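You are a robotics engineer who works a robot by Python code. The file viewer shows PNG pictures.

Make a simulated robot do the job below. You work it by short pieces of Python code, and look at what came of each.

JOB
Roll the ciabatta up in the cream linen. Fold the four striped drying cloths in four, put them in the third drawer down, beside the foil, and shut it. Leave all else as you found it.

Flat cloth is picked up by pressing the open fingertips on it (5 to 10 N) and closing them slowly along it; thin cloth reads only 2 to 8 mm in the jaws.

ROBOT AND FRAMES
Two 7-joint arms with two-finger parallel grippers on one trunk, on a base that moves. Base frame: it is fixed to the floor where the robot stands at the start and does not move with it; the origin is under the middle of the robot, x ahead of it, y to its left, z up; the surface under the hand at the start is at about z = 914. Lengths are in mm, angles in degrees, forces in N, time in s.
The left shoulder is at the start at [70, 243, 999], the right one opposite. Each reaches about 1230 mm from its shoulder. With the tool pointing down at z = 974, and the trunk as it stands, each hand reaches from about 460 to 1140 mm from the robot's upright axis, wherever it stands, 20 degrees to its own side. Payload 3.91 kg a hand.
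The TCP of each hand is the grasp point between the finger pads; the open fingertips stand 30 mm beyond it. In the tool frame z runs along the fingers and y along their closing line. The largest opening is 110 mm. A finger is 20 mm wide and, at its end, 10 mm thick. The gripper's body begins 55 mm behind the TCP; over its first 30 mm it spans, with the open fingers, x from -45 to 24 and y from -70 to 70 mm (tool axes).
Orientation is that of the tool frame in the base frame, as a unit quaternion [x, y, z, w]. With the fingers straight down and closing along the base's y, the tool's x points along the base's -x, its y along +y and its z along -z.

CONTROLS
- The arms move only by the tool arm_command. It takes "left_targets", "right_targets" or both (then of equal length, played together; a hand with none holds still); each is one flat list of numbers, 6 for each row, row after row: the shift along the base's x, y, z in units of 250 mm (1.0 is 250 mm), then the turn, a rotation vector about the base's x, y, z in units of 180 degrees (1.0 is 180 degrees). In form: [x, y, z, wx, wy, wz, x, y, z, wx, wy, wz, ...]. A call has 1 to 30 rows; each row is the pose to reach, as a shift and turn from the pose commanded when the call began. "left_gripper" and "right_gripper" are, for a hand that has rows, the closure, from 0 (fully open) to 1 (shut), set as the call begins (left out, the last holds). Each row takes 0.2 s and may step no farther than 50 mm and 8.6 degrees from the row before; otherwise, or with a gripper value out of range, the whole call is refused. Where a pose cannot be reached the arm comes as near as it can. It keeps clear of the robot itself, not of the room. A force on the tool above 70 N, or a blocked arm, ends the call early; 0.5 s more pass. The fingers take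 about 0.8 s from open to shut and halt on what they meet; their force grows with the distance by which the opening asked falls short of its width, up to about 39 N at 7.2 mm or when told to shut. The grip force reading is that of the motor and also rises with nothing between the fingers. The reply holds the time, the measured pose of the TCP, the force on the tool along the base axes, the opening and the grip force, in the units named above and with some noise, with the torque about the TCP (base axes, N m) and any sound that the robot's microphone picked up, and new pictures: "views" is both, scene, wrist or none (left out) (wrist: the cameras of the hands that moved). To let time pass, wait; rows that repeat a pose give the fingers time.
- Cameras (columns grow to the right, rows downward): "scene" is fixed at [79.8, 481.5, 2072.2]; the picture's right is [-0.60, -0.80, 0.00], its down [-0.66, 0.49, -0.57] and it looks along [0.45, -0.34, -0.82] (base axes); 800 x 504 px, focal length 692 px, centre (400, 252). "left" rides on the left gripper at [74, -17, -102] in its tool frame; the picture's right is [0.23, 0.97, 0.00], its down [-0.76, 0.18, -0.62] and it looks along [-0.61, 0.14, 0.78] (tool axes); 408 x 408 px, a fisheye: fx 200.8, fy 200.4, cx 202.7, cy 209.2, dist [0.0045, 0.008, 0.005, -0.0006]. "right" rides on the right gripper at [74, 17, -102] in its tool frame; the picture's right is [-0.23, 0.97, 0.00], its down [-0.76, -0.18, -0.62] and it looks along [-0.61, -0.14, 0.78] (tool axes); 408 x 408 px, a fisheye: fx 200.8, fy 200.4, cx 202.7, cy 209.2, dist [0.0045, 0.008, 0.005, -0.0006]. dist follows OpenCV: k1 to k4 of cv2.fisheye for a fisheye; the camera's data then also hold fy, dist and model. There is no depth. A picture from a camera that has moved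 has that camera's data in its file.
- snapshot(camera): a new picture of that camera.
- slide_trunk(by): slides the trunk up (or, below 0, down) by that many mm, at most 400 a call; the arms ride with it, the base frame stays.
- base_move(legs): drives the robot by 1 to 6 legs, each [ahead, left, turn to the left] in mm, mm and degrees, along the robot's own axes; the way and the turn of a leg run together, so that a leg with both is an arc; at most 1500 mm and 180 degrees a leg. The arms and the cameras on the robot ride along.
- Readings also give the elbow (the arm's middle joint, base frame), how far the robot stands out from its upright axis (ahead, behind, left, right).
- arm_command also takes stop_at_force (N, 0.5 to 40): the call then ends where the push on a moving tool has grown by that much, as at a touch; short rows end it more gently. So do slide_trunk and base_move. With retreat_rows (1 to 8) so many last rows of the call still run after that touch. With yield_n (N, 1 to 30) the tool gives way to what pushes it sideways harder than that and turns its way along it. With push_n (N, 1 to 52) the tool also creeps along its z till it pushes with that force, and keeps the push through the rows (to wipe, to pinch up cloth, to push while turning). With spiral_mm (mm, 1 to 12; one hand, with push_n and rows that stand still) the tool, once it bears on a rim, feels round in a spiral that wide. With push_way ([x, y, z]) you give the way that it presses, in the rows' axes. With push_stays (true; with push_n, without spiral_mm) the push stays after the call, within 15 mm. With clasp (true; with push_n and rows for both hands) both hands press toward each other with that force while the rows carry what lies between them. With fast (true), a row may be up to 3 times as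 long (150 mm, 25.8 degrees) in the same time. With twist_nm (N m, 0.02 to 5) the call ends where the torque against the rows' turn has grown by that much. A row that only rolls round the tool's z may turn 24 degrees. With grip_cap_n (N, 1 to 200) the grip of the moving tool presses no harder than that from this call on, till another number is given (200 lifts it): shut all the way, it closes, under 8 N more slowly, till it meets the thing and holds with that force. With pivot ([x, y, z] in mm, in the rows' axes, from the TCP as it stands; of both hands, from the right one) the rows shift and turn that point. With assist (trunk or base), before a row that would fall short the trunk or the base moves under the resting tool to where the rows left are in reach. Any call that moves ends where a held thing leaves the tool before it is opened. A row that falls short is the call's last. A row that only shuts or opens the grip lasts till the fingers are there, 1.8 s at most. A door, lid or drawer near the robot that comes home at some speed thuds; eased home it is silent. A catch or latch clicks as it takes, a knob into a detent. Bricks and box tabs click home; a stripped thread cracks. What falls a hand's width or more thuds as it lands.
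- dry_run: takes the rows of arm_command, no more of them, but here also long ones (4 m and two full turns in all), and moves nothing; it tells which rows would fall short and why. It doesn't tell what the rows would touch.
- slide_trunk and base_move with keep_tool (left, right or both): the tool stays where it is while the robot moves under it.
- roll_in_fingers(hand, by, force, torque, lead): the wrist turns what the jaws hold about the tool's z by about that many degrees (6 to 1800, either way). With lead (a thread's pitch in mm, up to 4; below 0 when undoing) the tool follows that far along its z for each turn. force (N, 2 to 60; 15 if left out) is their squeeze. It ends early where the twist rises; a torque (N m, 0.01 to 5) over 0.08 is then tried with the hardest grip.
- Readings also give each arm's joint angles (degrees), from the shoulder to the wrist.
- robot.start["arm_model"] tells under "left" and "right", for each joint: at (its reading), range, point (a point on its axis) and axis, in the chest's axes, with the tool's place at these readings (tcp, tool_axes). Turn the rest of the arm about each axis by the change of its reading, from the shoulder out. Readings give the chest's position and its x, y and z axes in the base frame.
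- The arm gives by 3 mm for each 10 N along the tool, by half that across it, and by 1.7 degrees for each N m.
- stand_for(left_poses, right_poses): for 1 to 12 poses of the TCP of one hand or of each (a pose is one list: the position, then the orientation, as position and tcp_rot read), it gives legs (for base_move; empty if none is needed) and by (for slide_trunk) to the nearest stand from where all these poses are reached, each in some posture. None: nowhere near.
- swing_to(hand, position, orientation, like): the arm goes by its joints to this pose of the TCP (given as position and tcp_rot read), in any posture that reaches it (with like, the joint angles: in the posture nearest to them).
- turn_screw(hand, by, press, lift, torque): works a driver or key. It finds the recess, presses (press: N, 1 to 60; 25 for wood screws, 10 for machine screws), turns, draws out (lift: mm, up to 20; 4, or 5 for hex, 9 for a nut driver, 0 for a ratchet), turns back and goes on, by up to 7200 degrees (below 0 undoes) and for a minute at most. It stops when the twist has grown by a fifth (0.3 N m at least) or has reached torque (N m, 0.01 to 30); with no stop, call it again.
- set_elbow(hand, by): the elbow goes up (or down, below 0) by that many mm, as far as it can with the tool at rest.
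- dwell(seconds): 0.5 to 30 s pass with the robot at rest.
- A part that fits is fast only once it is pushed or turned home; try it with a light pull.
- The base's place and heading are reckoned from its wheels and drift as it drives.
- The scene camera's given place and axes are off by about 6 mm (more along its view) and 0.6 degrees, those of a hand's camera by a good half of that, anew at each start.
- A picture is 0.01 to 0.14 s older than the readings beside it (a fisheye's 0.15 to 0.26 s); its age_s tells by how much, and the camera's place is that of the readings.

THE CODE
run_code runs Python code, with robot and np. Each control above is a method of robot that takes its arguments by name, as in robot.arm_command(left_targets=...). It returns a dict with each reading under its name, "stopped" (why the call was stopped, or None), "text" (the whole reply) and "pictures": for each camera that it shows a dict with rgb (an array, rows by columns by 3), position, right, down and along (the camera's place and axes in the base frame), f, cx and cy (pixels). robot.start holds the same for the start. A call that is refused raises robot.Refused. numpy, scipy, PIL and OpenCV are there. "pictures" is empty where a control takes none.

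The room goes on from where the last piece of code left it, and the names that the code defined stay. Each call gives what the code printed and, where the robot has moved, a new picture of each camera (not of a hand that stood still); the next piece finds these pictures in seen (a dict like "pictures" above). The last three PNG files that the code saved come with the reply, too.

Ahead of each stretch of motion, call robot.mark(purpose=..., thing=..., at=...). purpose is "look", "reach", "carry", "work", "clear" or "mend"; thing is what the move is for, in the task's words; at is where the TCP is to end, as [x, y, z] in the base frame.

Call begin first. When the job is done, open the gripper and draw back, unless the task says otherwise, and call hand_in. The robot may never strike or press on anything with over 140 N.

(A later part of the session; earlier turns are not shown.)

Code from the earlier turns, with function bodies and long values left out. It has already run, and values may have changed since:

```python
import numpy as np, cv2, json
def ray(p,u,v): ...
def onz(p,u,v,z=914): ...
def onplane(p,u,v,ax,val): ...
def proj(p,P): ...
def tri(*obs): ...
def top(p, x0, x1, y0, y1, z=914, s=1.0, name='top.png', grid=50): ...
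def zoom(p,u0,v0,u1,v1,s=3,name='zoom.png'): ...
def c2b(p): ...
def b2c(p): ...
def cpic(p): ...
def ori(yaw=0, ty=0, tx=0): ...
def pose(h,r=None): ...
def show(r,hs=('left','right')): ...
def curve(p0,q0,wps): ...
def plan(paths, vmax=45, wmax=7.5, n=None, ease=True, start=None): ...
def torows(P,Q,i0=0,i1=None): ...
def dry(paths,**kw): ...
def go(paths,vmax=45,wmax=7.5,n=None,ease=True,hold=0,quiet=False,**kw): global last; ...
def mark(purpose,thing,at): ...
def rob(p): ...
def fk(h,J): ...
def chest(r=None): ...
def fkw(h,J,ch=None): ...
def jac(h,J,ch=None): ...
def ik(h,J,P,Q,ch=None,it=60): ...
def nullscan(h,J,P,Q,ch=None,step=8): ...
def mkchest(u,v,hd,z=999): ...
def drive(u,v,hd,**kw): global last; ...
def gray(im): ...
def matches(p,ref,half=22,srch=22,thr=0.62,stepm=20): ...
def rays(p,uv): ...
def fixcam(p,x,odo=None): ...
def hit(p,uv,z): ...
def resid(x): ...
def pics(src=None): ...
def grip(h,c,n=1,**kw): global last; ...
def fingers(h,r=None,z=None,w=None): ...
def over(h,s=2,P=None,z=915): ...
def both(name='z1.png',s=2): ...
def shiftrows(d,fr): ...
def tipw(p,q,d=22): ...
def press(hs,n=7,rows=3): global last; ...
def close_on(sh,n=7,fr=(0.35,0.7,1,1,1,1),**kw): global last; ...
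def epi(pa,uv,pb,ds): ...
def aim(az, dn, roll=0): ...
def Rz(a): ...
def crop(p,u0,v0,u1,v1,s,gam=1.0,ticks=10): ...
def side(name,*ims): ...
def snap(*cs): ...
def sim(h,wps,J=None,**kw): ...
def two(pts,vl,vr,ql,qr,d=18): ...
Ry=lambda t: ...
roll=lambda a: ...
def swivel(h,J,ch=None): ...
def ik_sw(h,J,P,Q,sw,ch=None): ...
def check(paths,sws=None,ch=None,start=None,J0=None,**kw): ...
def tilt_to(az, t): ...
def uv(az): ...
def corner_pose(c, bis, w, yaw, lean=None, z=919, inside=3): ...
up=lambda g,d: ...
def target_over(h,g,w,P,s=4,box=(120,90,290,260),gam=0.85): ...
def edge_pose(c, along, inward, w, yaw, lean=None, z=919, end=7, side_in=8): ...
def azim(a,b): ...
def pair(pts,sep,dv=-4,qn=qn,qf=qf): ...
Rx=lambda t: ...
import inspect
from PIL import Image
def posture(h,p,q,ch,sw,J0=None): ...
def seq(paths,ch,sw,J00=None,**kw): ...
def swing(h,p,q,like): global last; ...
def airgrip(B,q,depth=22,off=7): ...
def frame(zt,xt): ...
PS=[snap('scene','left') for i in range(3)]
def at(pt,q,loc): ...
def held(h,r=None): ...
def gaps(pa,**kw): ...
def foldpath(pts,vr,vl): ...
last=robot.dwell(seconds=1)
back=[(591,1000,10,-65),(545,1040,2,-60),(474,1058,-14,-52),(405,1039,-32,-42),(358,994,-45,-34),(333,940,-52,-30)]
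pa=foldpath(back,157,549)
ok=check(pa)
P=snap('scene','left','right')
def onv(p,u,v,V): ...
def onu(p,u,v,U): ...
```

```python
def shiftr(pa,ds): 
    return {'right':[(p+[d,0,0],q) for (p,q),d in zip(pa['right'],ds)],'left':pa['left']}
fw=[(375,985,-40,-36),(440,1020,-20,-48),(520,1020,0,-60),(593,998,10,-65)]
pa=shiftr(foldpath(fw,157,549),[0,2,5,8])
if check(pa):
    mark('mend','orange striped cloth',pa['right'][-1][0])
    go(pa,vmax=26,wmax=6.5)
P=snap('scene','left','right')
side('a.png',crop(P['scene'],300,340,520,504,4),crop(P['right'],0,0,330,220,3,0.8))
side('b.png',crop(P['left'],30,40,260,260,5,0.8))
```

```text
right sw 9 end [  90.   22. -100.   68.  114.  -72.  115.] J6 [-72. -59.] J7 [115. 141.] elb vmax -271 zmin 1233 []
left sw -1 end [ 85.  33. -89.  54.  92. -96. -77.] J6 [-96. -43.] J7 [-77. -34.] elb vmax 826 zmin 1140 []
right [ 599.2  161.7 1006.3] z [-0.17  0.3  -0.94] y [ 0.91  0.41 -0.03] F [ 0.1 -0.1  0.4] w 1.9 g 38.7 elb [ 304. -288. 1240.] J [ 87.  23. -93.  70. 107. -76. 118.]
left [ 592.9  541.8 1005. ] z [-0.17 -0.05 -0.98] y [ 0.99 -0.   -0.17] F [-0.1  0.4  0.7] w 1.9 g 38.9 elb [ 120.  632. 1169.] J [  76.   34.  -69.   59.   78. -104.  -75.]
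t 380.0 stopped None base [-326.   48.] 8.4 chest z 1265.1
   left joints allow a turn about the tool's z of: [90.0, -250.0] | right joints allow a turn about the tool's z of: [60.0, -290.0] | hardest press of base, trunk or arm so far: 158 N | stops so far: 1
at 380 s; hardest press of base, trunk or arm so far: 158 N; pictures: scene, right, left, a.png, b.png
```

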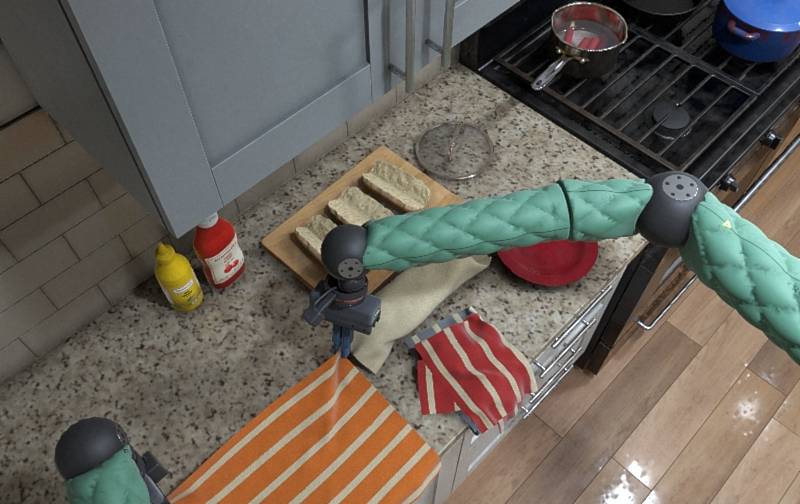

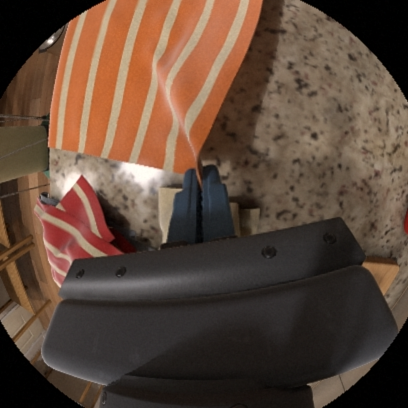

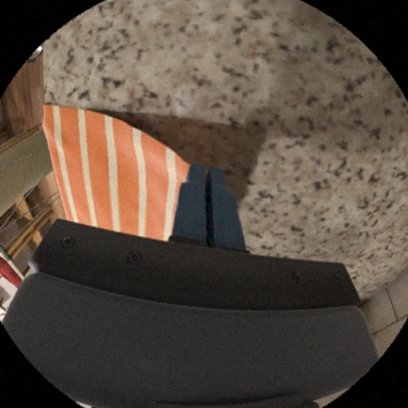

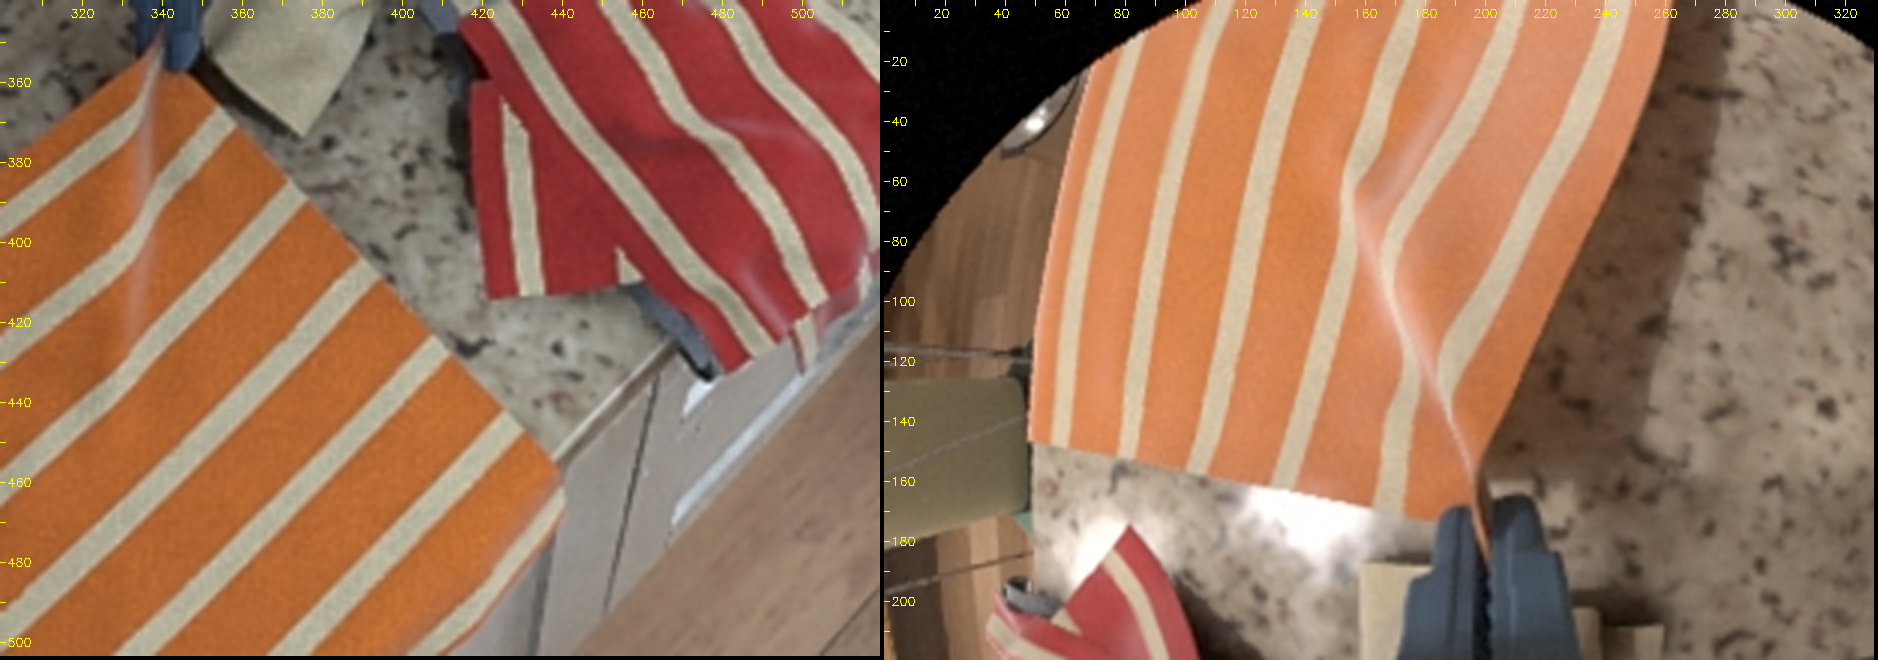

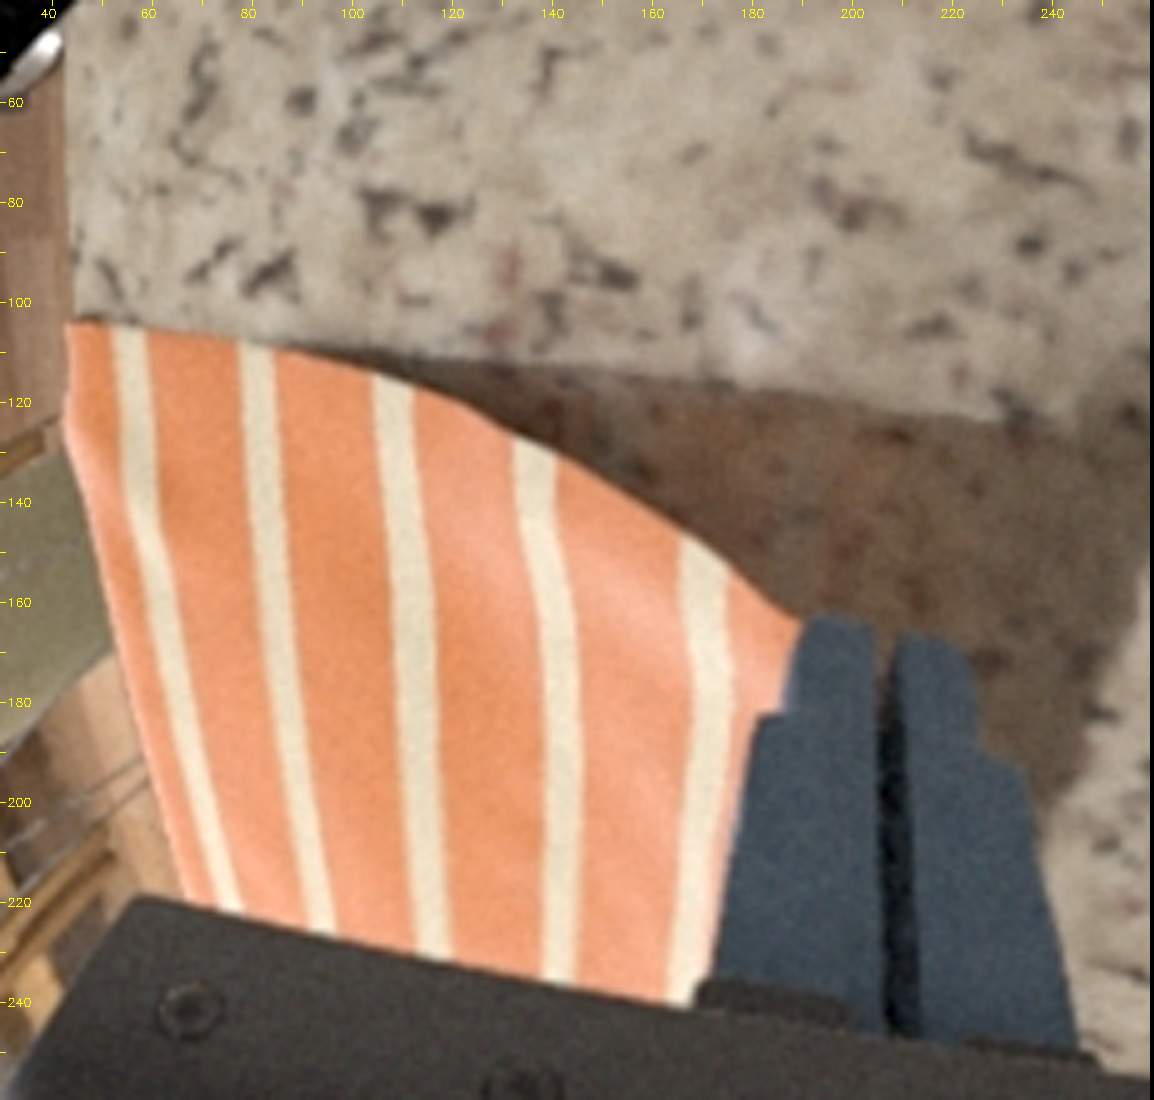

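```python
back=[(535,1012,2,-60),(470,1012,-16,-52),(410,992,-33,-42),(368,962,-46,-34),(341,941,-52,-30)]
pa=shiftr(foldpath(back,158,550),[10,12,13,14,14])
if check(pa):
    mark('work','orange striped cloth',pa['right'][-1][0])
    go(pa,vmax=22,wmax=6)
P=snap('scene','left','right')
side('a.png',crop(P['scene'],320,380,500,504,5),crop(P['right'],140,20,400,230,3,0.8))
side('b.png',crop(P['left'],140,100,300,250,7,0.8))
```

```text
right sw 2 end [  81.   35. -101.  123.   33.  -69.  133.] J6 [-76. -64.] J7 [117. 134.] elb vmax -277 zmin 1182 []
left sw -17 end [ 17.  64. -28. 121.  35. -51. -50.] J6 [-103.  -51.] J7 [-76. -50.] elb vmax 792 zmin 1030 []
right [345.9 159.8 943.5] z [ 0.57  0.31 -0.76] y [0.24 0.82 0.52] F [-0.2  0.8  1.7] w 1.9 g 38.8 elb [ 277. -378. 1244.] J [  89.   33. -110.  123.   35.  -66.  140.]
left [336.1 544.4 944.9] z [ 0.78 -0.06 -0.62] y [0.62 0.   0.79] F [ 0.6 -1.1  0.7] w 1.9 g 38.7 elb [-235.  822. 1143.] J [ 42.  74. -60. 122.  31. -43. -34.]
t 384.3 stopped None base [-326.   48.] 8.4 chest z 1263.9
   left joints allow a turn about the tool's z of: [150.0, -290.0] | right joints allow a turn about the tool's z of: [110.0, -350.0] | hardest press of base, trunk or arm so far: 158 N | stops so far: 1
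at 385 s; hardest press of base, trunk or arm so far: 158 N; pictures: scene, right, left, a.png, b.png
```

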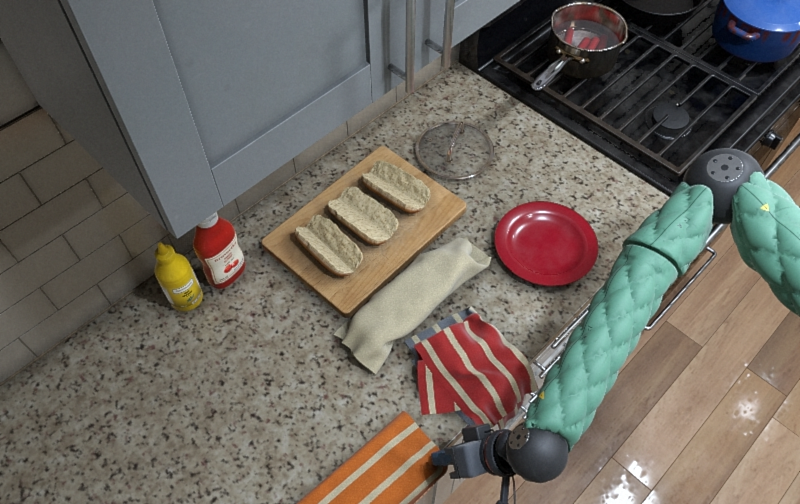

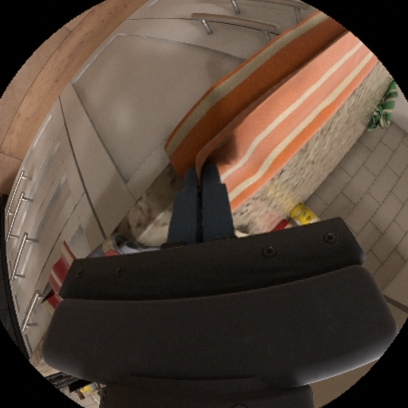

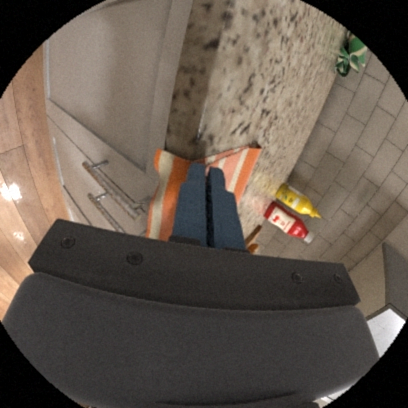

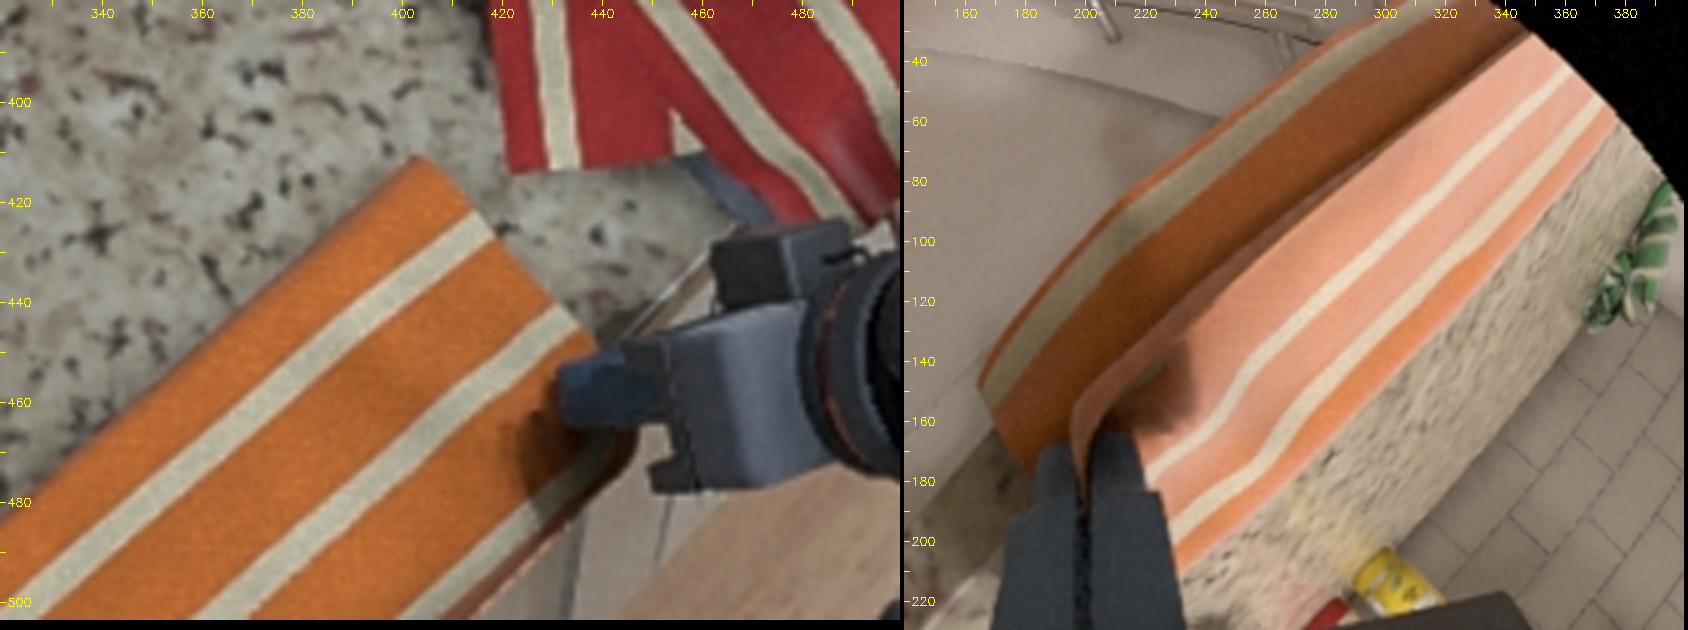

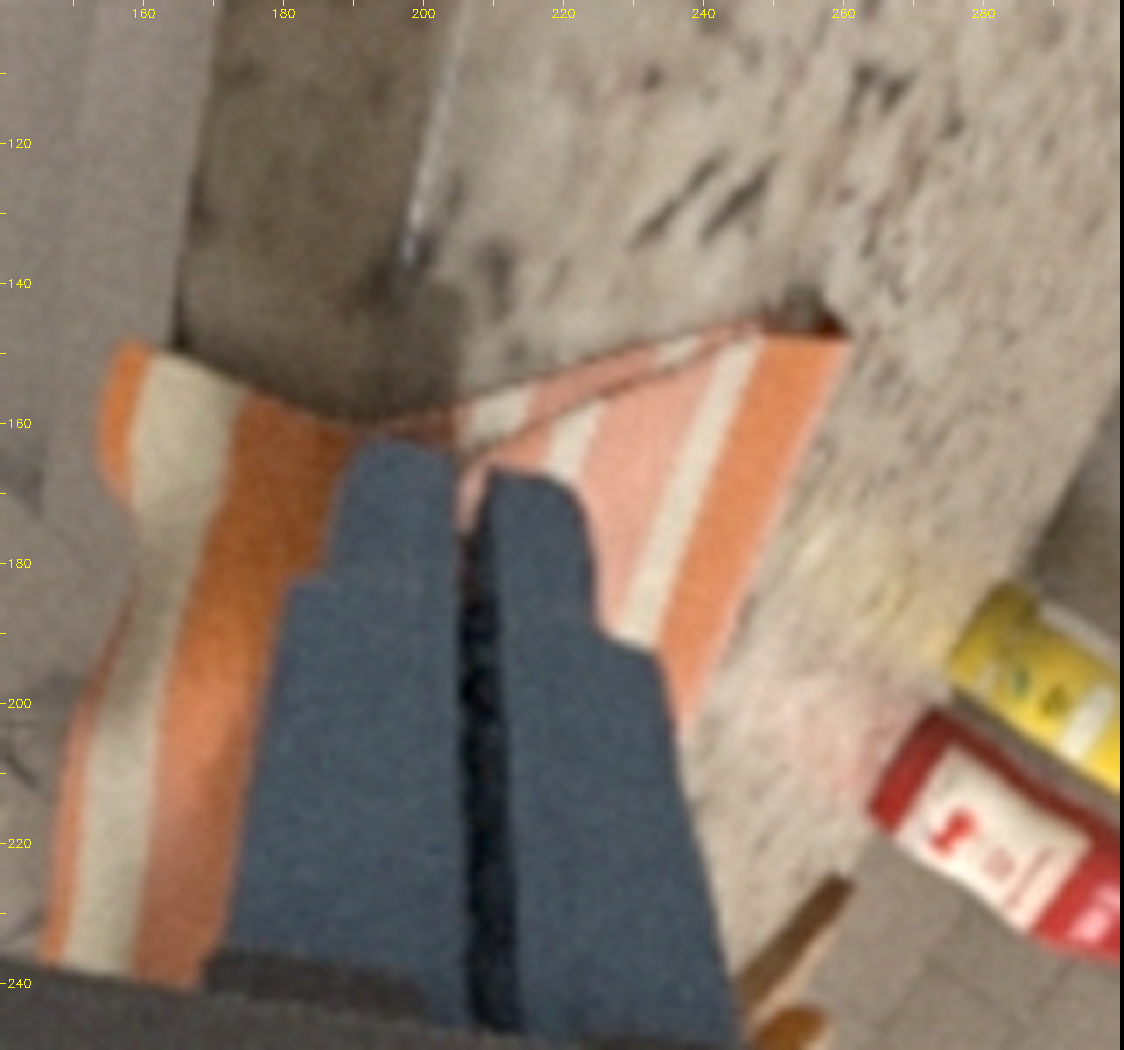

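```python
def fold2(v0,v1,un,uf,az0=-3,H=150,qn0=None):
    # right end goes over to the left end; near hand right (flat clamp), far hand left (pinch on the fold)
    f=np.array([0,0.06,0.25,0.5,0.75,0.93,1.0]); hz=np.array([0,0.45,0.9,1,0.8,0.42,0.17]); a=np.array([0,35,65,95,125,150,165])
    qn0=qn0 or aim(az0,5,90)
    near=[tipw([un,v0+(v1-v0)*x,920+H*h],Ry(12*x)*Rx(-t)*qn0,30) for x,h,t in zip(f,hz,a)]
    far=[tipw([uf,v0+(v1-v0)*x,919+H*h],ori(-90,0,20-t*72/165),30) for x,h,t in zip(f,hz,a)]
    return {'right':near,'left':far}
JRn=np.array([90,25,-116,120,10,-90,20.]); JLf=np.array([90,20,-110,80,70,-95,-40.])
for stand in [(-326,48,8.4),(-350,130,8),(-380,150,8),(-350,130,0)]:
    ch=mkchest(*stand,1263); print(stand)
    for sw in (5,22): seq(fold2(168,538,360,448),ch,sw,{'right':JRn,'left':JLf})
```

```text
(-326, 48, 8.4)
right sw 5 end [  76.  -16. -110.   78.    1. -102. -144.] J6 [-119. -102.] J7 [-144.   22.] elb vmax 68 zmin 1113 ['J6']
left sw 5 end [ 77.  56. -91.  75. 140. -73. -94.] J6 [-97. -70.] J7 [-94. -26.] elb vmax 772 zmin 1194 []
right sw 22 end [  86.  -20. -120.   78.   16. -100. -133.] J6 [-118. -100.] J7 [-133.   38.] elb vmax 104 zmin 1212 ['J2', 'J6']
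left sw 22 end [  94.   54. -118.   75.  156.  -68. -103.] J6 [-85. -61.] J7 [-103.  -24.] elb vmax 761 zmin 1272 ['J5']
(-350, 130, 8)
right sw 5 end [  77.   -7. -110.   88.   -1. -103. -144.] J6 [-116. -103.] J7 [-144.   21.] elb vmax 72 zmin 1114 ['J6']
left sw 5 end [ 78.  52. -92.  78. 139. -68. -89.] J6 [-98. -66.] J7 [-89. -25.] elb vmax 831 zmin 1191 []
right sw 22 end [  87.  -12. -121.   88.   13. -102. -131.] J6 [-115. -102.] J7 [-131.   37.] elb vmax 115 zmin 1217 ['J6']
left sw 22 end [  94.   50. -118.   78.  157.  -62.  -99.] J6 [-86. -57.] J7 [-99. -24.] elb vmax 820 zmin 1276 ['J5']
(-380, 150, 8)
right sw 5 end [  77.   -4. -109.   88.   -2. -100. -145.] J6 [-112. -100.] J7 [-145.   20.] elb vmax 67 zmin 1113 ['J6']
left sw 5 end [ 79.  49. -93.  74. 140. -68. -89.] J6 [-97. -66.] J7 [-89. -28.] elb vmax 831 zmin 1189 []
right sw 22 end [  87.   -9. -121.   88.   12.  -99. -132.] J6 [-111.  -99.] J7 [-132.   35.] elb vmax 110 zmin 1218 ['J6']
left sw 22 end [  93.   46. -117.   74.  157.  -62.  -99.] J6 [-87. -58.] J7 [-99. -27.] elb vmax 818 zmin 1270 ['J5']
(-350, 130, 0)
right sw 5 end [  76.  -15. -111.   84.   -2.  -99. -145.] J6 [-112.  -99.] J7 [-145.   20.] elb vmax 65 zmin 1115 ['J6']
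left sw 5 end [ 74.  64. -89.  83. 139. -66. -88.] J6 [-98. -65.] J7 [-88. -21.] elb vmax 843 zmin 1195 ['WALL']
right sw 22 end [  87.  -20. -121.   84.   13.  -98. -133.] J6 [-111.  -98.] J7 [-133.   36.] elb vmax 105 zmin 1219 ['J2', 'J6']
left sw 22 end [  97.   61. -122.   83.  156.  -60.  -99.] J6 [-86. -56.] J7 [-99. -20.] elb vmax 831 zmin 1283 ['J5']
at 385 s; hardest press of base, trunk or arm so far: 158 N; pictures: none, as the robot has not moved
```

```python
def fold2(v0,v1,un,uf,az0=0,H=150,t0=0,t1=55,dn=5):
    # left end goes over to the right end; near hand left (flat clamp), far hand right (pinch on the fold)
    f=np.array([0,0.06,0.25,0.5,0.75,0.93,1.0]); hz=np.array([0,0.45,0.9,1,0.8,0.42,0.17]); a=np.array([0,35,65,95,125,150,165])
    qn0=aim(az0,dn,-90)
    near=[tipw([un,v0+(v1-v0)*x,920+H*h],Ry(15*x)*Rx(t)*qn0,30) for x,h,t in zip(f,hz,a)]
    far=[tipw([uf,v0+(v1-v0)*x,919+H*h],ori(90,0,t0+t*(t1-t0)/165),30) for x,h,t in zip(f,hz,a)]
    return {'left':near,'right':far}
JLn=np.array([60,70,-80,120,10,-60,-10.]); JRf=np.array([90,10,-110,80,70,-85,-20.])
for stand in [(-326,48,8.4),(-326,48,20),(-300,70,22)]:
    ch=mkchest(*stand,1263); print(stand)
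    for sw in (0,20): seq(fold2(538,168,360,448),ch,sw,{'left':JLn,'right':JRf})
```

```text
(-326, 48, 8.4)
left sw 0 end [  71.   36. -107.  126.  -20.  -87. -154.] J6 [-87. -39.] J7 [-154.   18.] elb vmax 819 zmin 1085 []
right sw 0 end [ 75.  42. -92. 101. 112. -32. -43.] J6 [-83. -32.] J7 [-43. -12.] elb vmax 85 zmin 1159 []
left sw 20 end [  88.   28. -126.  126.  -12.  -92. -136.] J6 [-92. -51.] J7 [-136.   36.] elb vmax 825 zmin 1204 []
right sw 20 end [  94.   39. -118.  101.  144.  -20.  -65.] J6 [-76. -20.] J7 [-65. -15.] elb vmax 97 zmin 1253 ['sing']
(-326, 48, 20)
left sw 0 end [  73.   24. -108.  121.  -18.  -82. -154.] J6 [-82. -38.] J7 [-154.   18.] elb vmax 811 zmin 1084 []
right sw 0 end [ 70.  58. -86. 108. 107. -31. -38.] J6 [-83. -31.] J7 [-38.  -6.] elb vmax 60 zmin 1158 []
left sw 20 end [  89.   16. -124.  121.  -11.  -86. -137.] J6 [-86. -50.] J7 [-137.   37.] elb vmax 814 zmin 1206 []
right sw 20 end [  97.   54. -121.  108.  138.  -17.  -61.] J6 [-73. -17.] J7 [-61.  -9.] elb vmax 76 zmin 1273 ['sing']
(-300, 70, 22)
left sw 0 end [  73.   20. -110.  122.  -18.  -85. -154.] J6 [-86. -41.] J7 [-154.   17.] elb vmax 832 zmin 1083 []
right sw 0 end [ 66.  64. -83. 113. 104. -31. -37.] J6 [-84. -31.] J7 [-37.  -2.] elb vmax 49 zmin 1159 []
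left sw 20 end [  88.   12. -125.  122.  -10.  -90. -136.] J6 [-90. -52.] J7 [-136.   35.] elb vmax 835 zmin 1203 []
right sw 20 end [  99.   60. -124.  113.  134.  -16.  -58.] J6 [-72. -16.] J7 [-58.  -4.] elb vmax 68 zmin 1287 ['sing']
at 385 s; hardest press of base, trunk or arm so far: 158 N; pictures: none, as the robot has not moved
```

```python
gl,gr=pose('left'),pose('right')
mark('clear','orange striped cloth',up(gr,45)[0])
grip(['left','right'],1-24/110)
go({'left':[up(gl,48)],'right':[up(gr,48)]},vmax=25,quiet=True)
st={'left':pose('left'),'right':pose('right')}
pa={'left':[tipw([298,542,950],aim(0,22,-90),30),tipw([298,542,922],aim(0,5,-90),30)],
    'right':[([380,330,1090],ori(35,-15,10)),tipw([448,530,985],ori(90,0,3),30)]}
if check(pa):
    mark('reach','orange striped cloth',pa['right'][-1][0])
    go(pa,vmax=40,right_gripper=1-34/110,left_gripper=1-72/110)
P=snap('scene','left','right')
side('a.png',crop(P['left'],110,60,330,250,4,0.8),crop(P['right'],90,20,310,230,4,0.8))
top(P['right'],300,520,330,620,z=925,s=4,name='b.png',grid=20)
```

```text
left [335.4 544.  945.2] z [ 0.78 -0.06 -0.62] y [0.62 0.   0.79] F [ 0.7 -0.5  0.5] w 24.0 g 0.1 elb [-235.  822. 1143.] J [ 42.  74. -60. 122.  32. -43. -34.]
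right [344.2 160.3 945.5] z [ 0.58  0.31 -0.76] y [0.24 0.82 0.52] F [-4.2  0.6  7.4] w 23.5 g 0.1 elb [ 277. -379. 1243.] J [  89.   33. -110.  123.   34.  -66.  140.]
t 385.4 stopped None base [-326.   48.] 8.4 chest z 1264.0
   left joints allow a turn about the tool's z of: [150.0, -290.0] | right joints allow a turn about the tool's z of: [110.0, -350.0] | hardest press of base, trunk or arm so far: 158 N | stops so far: 1
left sw 1 end [  7.  73. -39. 125. -43. -38.  16.] J6 [-43. -38.] J7 [-33.  16.] elb vmax 834 zmin 1082 []
right sw 11 end [  91.  -14. -101.   51.   99.  -79.  -18.] J6 [-79. -66.] J7 [-18. 140.] elb vmax 59 zmin 1265 []
left [263.9 541.3 949.2] z [ 0.97 -0.   -0.23] y [ 0.23 -0.    0.97] F [ 1.8 -1.6 -0.4] w 72.4 g 0.0 elb [-302.  829. 1155.] J [ 23.  79. -54. 129. -26. -41.  10.]
right [ 411.5  428.3 1072.2] z [ 0.11  0.14 -0.98] y [-0.88  0.47 -0.03] F [1.3 0.5 0.1] w 33.8 g 0.0 elb [ 299.  -89. 1355.] J [ 100.    2. -104.   81.   96.  -70.   24.]
t 390.5 stopped stopped in row 14 (left hand): the arm was blocked (forearm on something outside); the commanded pose is now the measured one base [-326.   48.] 8.4 chest z 1264.9
   left joints allow a turn about the tool's z of: [190.0, -300.0] | right joints allow a turn about the tool's z of: [150.0, -190.0] | the left forearm leant on something, up to 74 N | hardest press of base, trunk or arm so far: 158 N | stops so far: 2 | stopped in row 14 (left hand): the arm was blocked (forearm on something outside); the commanded pose is now the measured one
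at 390 s; hardest press of base, trunk or arm so far: 158 N; pictures: scene, right, left, a.png, b.png
```

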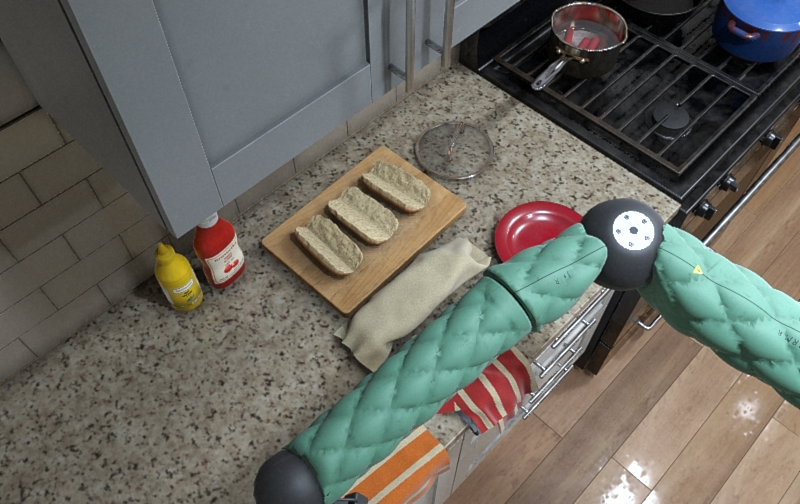

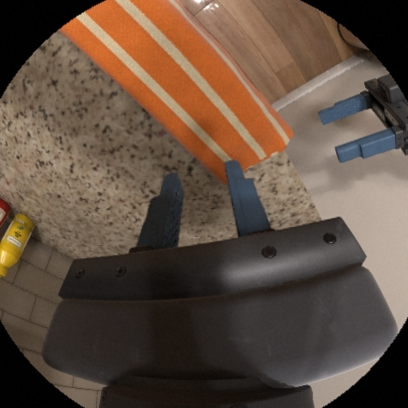

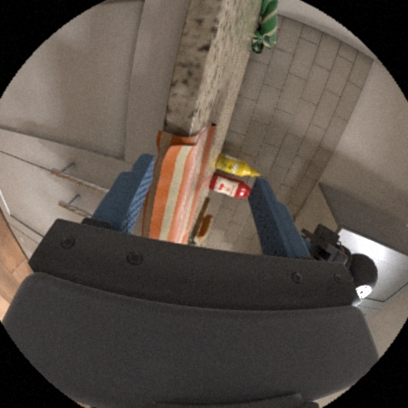

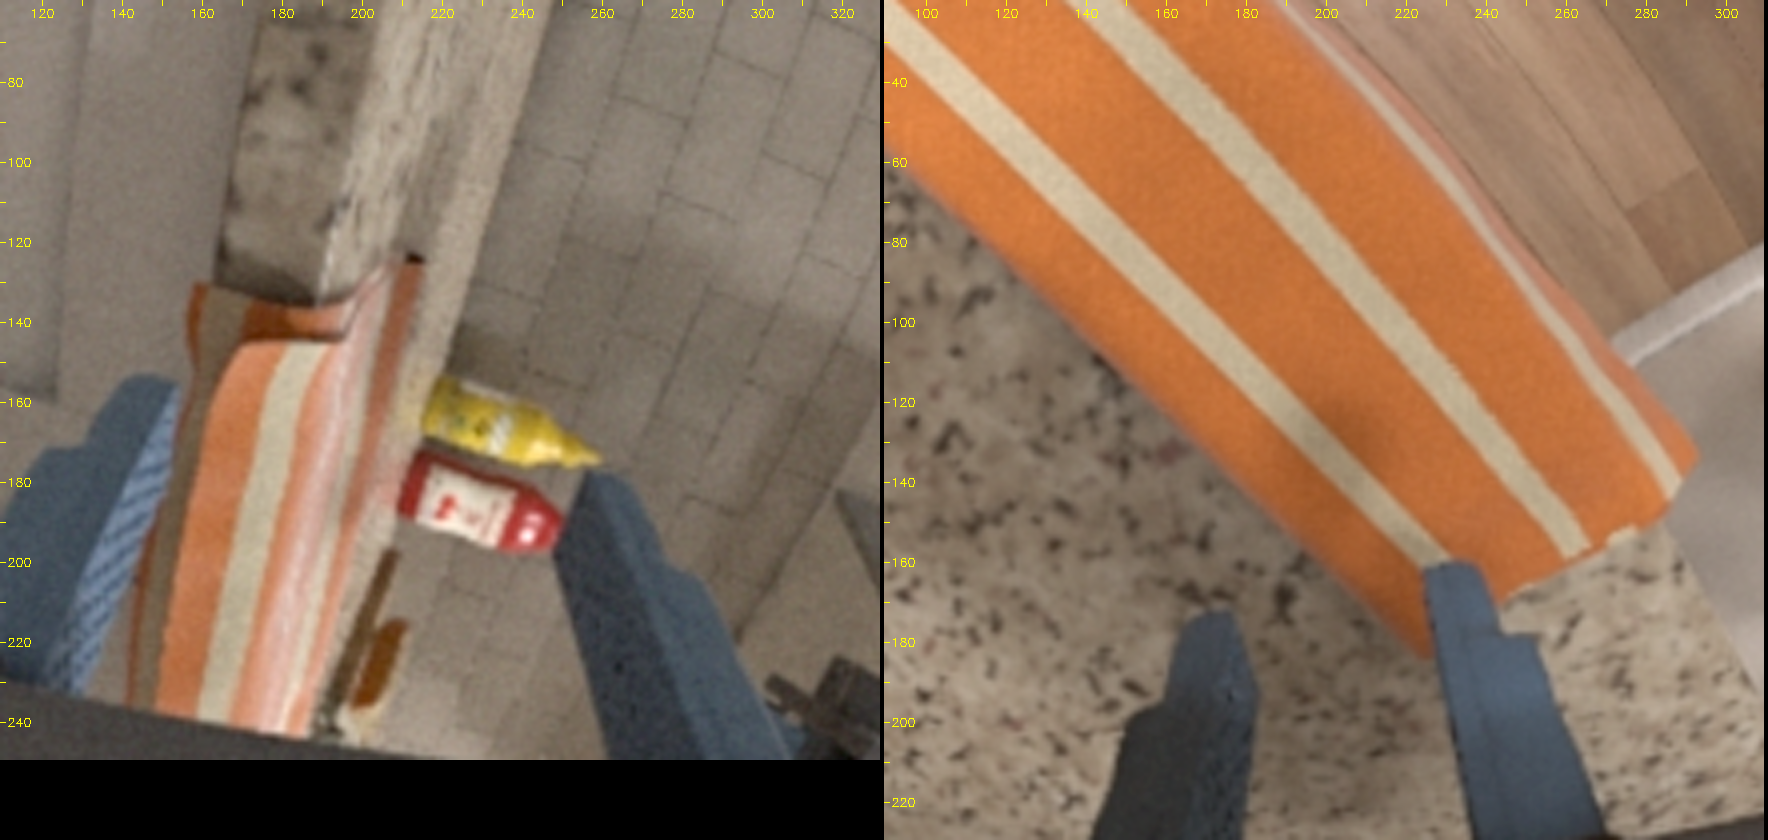

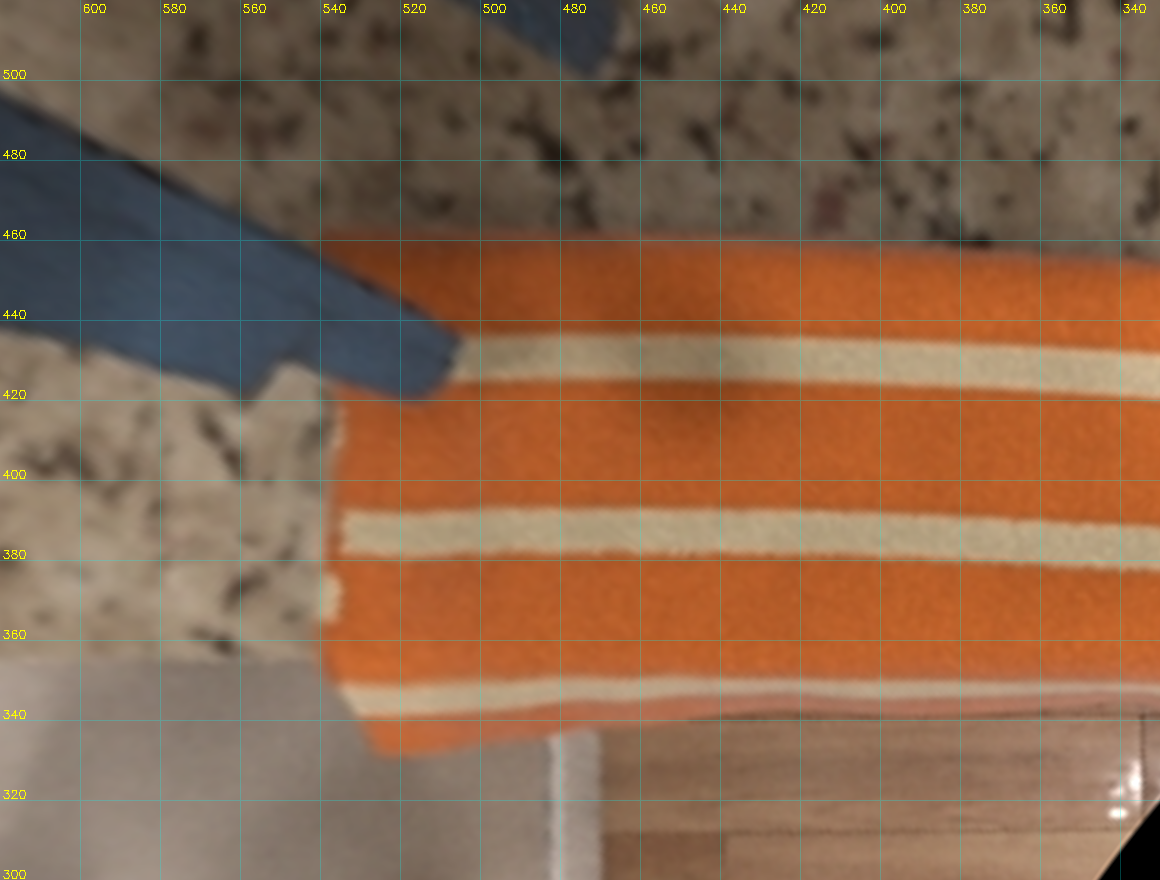

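```python
print(last['text'])
top(P['right'],-600,400,500,1100,z=0,s=1.3,name='a.png',grid=100)
Image.fromarray(P['right']['rgb']).resize((1224,1224),Image.LANCZOS).save('b.png')
for px in [(272,108),(300,93),(330,77),(350,66)]: print(px,onz(P['right'],*px,z=0).round())
print(fkw('left',np.array(last['left_joint angles']))[2].round())
```

```text
time: 390.5
left_position: [183.0, 573.7, 949.2]
left_tcp_rot: [0.514, 0.594, 0.468, 0.405]
left_ft_force: [2.0, -1.3, -0.4]
left_moment: [0.02, 0.09, 0.2]
left_width: 72.4
left_grip_force: 0.0
left_joint angles: [22.7, 79.4, -53.5, 129.2, -26.5, -40.6, 9.5]
left_elbow: [-419.0, 777.0, 1155.0]
right_position: [345.4, 483.2, 1072.2]
right_tcp_rot: [-0.576, 0.813, 0.036, 0.081]
right_ft_force: [1.2, 0.7, 0.1]
right_moment: [-0.07, 0.11, -0.01]
right_width: 33.8
right_grip_force: 0.0
right_joint angles: [100.4, 2.1, -103.7, 80.9, 96.3, -70.1, 23.9]
right_elbow: [309.0, -45.1, 1355.0]
left joints allow a turn about the tool's z of: [190.0, -300.0]
right joints allow a turn about the tool's z of: [150.0, -190.0]
the left forearm leant on something, up to 74 N
trunk travel left (down, up): [-711.0, 229.0]
robot x, y, heading: [-329.4, 0.6, 16.7]
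stands out: [840.0, 270.0, 860.0, 320.0]
chest position: [-327.3, 6.6, 1264.9]
chest axes: [[0.9586, 0.2847, -0.0071], [-0.2847, 0.9586, -0.0033], [0.0059, 0.0051, 1.0]]
hardest press of base, trunk or arm so far: 158 N
stops so far: 2
stopped in row 14 (left hand): the arm was blocked (forearm on something outside); the commanded pose is now the measured one
(272, 108) [286. 938.   0.]
(300, 93) [ 81. 951.   0.]
(330, 77) [-149.  960.    0.]
(350, 66) [-315.  961.    0.]
[[-285.  217. 1265.]
 [-298.  303. 1265.]
 [-309.  462. 1237.]
 [-303.  833. 1153.]
 [-171.  758. 1092.]
 [  73.  541.  999.]
 [ 126.  541.  986.]]
at 390 s; hardest press of base, trunk or arm so far: 158 N; pictures: a.png, b.png
```

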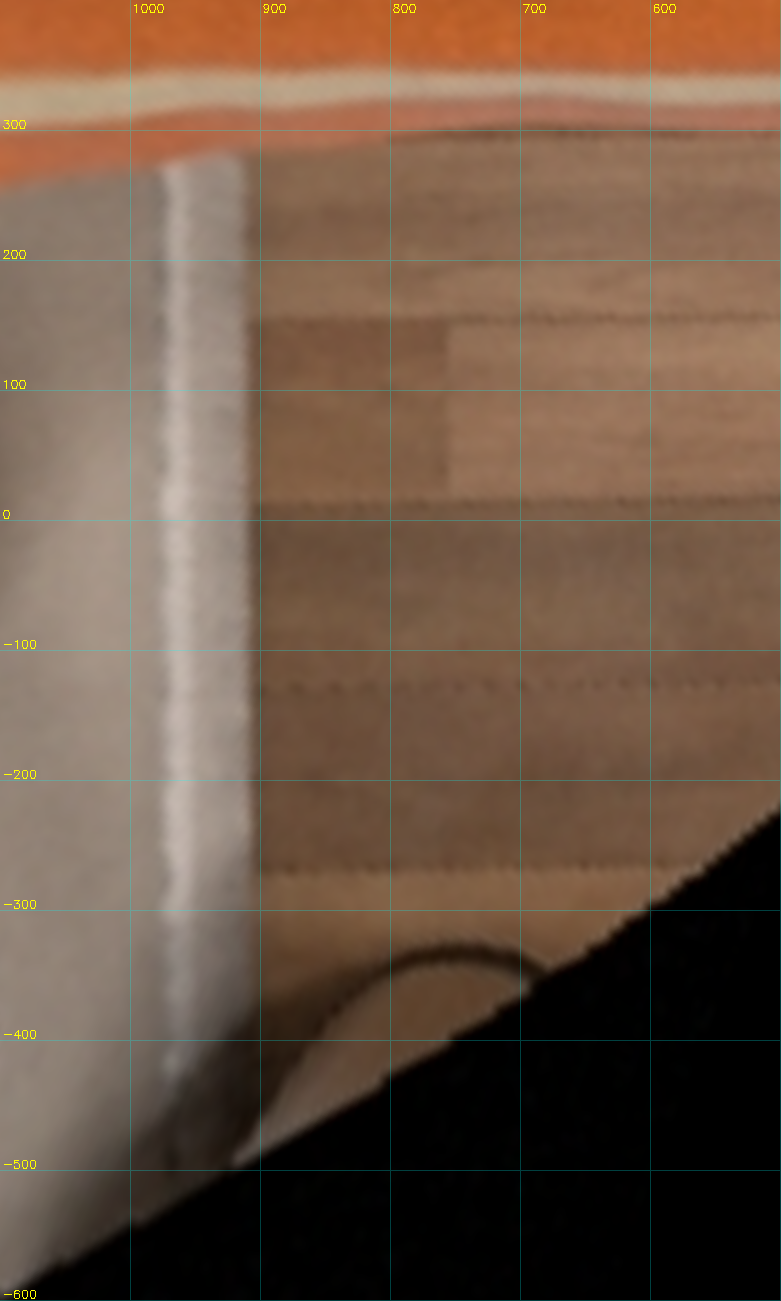

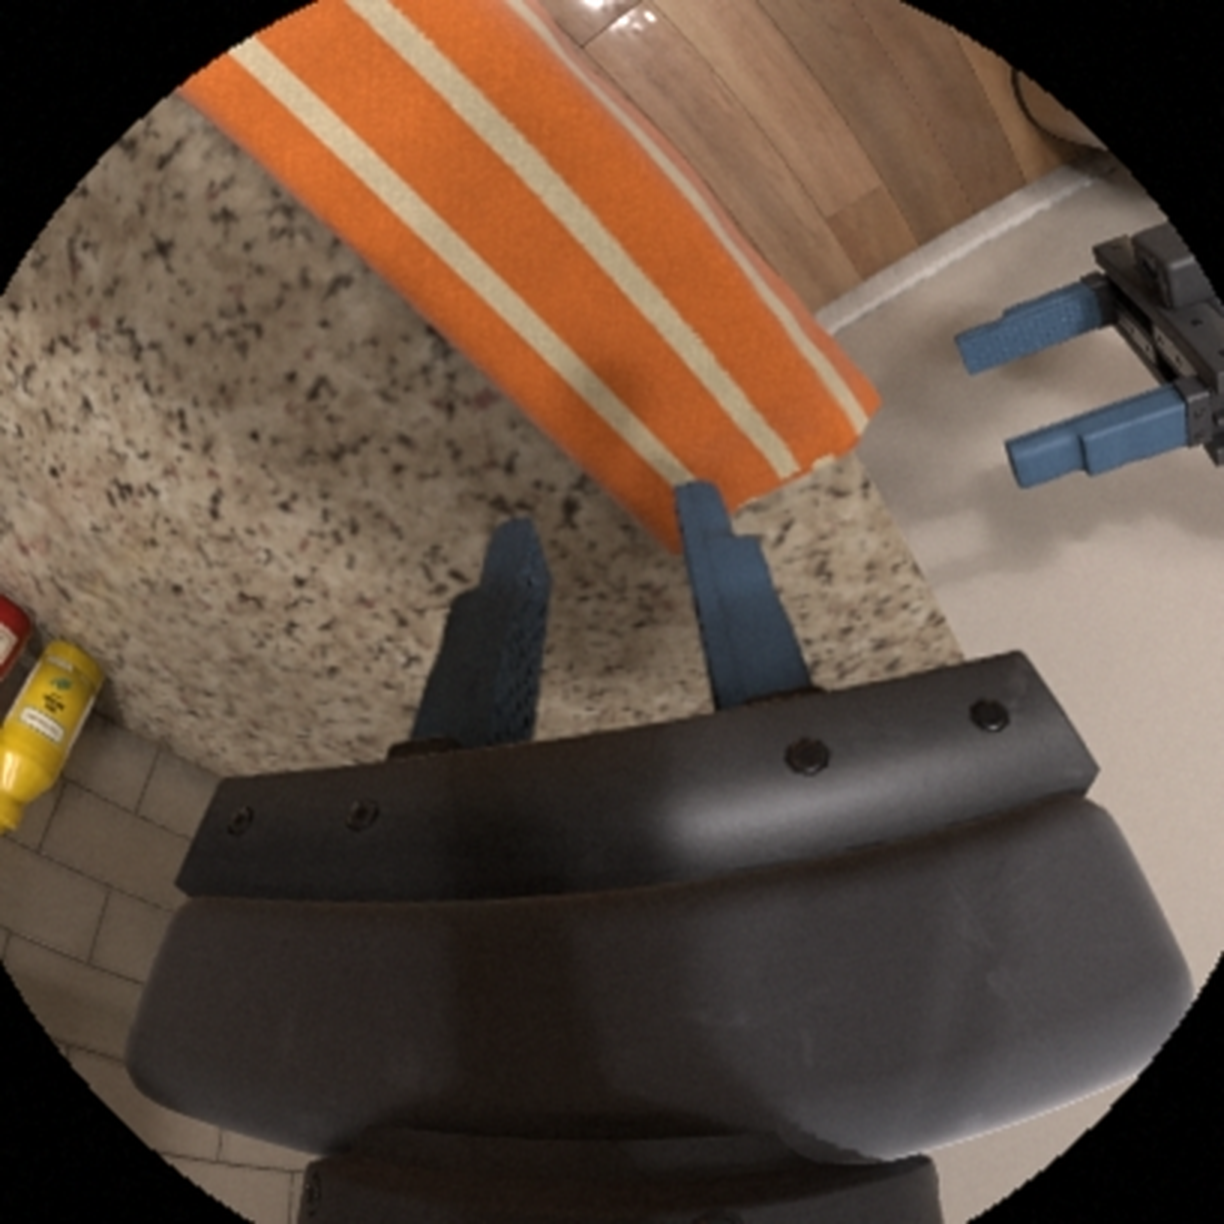

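```python
src=inspect.getsource(check).replace('>838','>790'); exec(src)
MISHAPS=['t150 right forearm on plate rim 158-172 N','t390 left elbow on the side wall 74 N']
for stand in [(-340,-5,20),(-380,0,20),(-360,-20,25)]:
    ch=mkchest(*stand,1263); print(stand)
    for sw in (0,15): seq(fold2(535,168,358,448,t1=45),ch,sw,{'left':JLn,'right':JRf})
    seq({'left':[tipw([298,542,950],aim(0,13,-90),30),tipw([298,535,922],aim(0,5,-90),30),tipw([358,535,920],aim(0,5,-90),30)]},ch,0,{'left':JLn})
side('a.png',crop(P['left'],140,105,235,165,14,0.7))
```

```text
(-340, -5, 20)
left sw 0 end [  72.   30. -106.  121.  -19.  -76. -155.] J6 [-76. -32.] J7 [-155.   21.] elb vmax 764 zmin 1086 []
right sw 0 end [ 75.  50. -89. 104.  96. -40. -24.] J6 [-83. -40.] J7 [-24.  -8.] elb vmax 73 zmin 1173 []
left sw 15 end [  84.   25. -120.  121.  -15.  -80. -142.] J6 [-80. -41.] J7 [-142.   36.] elb vmax 770 zmin 1174 []
right sw 15 end [  92.   48. -112.  104.  108.  -28.  -29.] J6 [-77. -28.] J7 [-29. -10.] elb vmax 81 zmin 1241 []
left sw 0 end [ 52.  60. -80. 110. -41. -32.  21.] J6 [-32. -31.] J7 [ 1. 21.] elb vmax 767 zmin 1084 []
(-380, 0, 20)
left sw 0 end [  72.   27. -105.  116.  -17.  -73. -155.] J6 [-73. -32.] J7 [-155.   21.] elb vmax 760 zmin 1087 []
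right sw 0 end [ 76.  49. -89.  99. 101. -41. -31.] J6 [-83. -41.] J7 [-31. -13.] elb vmax 98 zmin 1176 []
left sw 15 end [  85.   23. -119.  116.  -13.  -76. -142.] J6 [-76. -40.] J7 [-142.   37.] elb vmax 765 zmin 1176 []
right sw 15 end [  92.   47. -111.   99.  115.  -30.  -37.] J6 [-79. -30.] J7 [-37. -15.] elb vmax 104 zmin 1230 []
left sw 0 end [ 56.  57. -83. 105. -40. -32.  21.] J6 [-33. -31.] J7 [ 2. 21.] elb vmax 770 zmin 1086 []
(-360, -20, 25)
left sw 0 end [  73.   25. -105.  116.  -18.  -71. -155.] J6 [-71. -30.] J7 [-155.   23.] elb vmax 741 zmin 1087 []
right sw 0 end [ 75.  55. -88. 104.  97. -39. -25.] J6 [-83. -39.] J7 [-25.  -8.] elb vmax 75 zmin 1178 []
left sw 15 end [  85.   20. -119.  116.  -14.  -74. -142.] J6 [-74. -38.] J7 [-142.   39.] elb vmax 745 zmin 1176 []
right sw 15 end [  93.   53. -113.  104.  109.  -28.  -29.] J6 [-78. -28.] J7 [-29. -10.] elb vmax 83 zmin 1239 []
left sw 0 end [ 59.  53. -86. 104. -41. -30.  23.] J6 [-30. -28.] J7 [ 2. 23.] elb vmax 749 zmin 1087 []
at 390 s; hardest press of base, trunk or arm so far: 158 N; pictures: a.png
```

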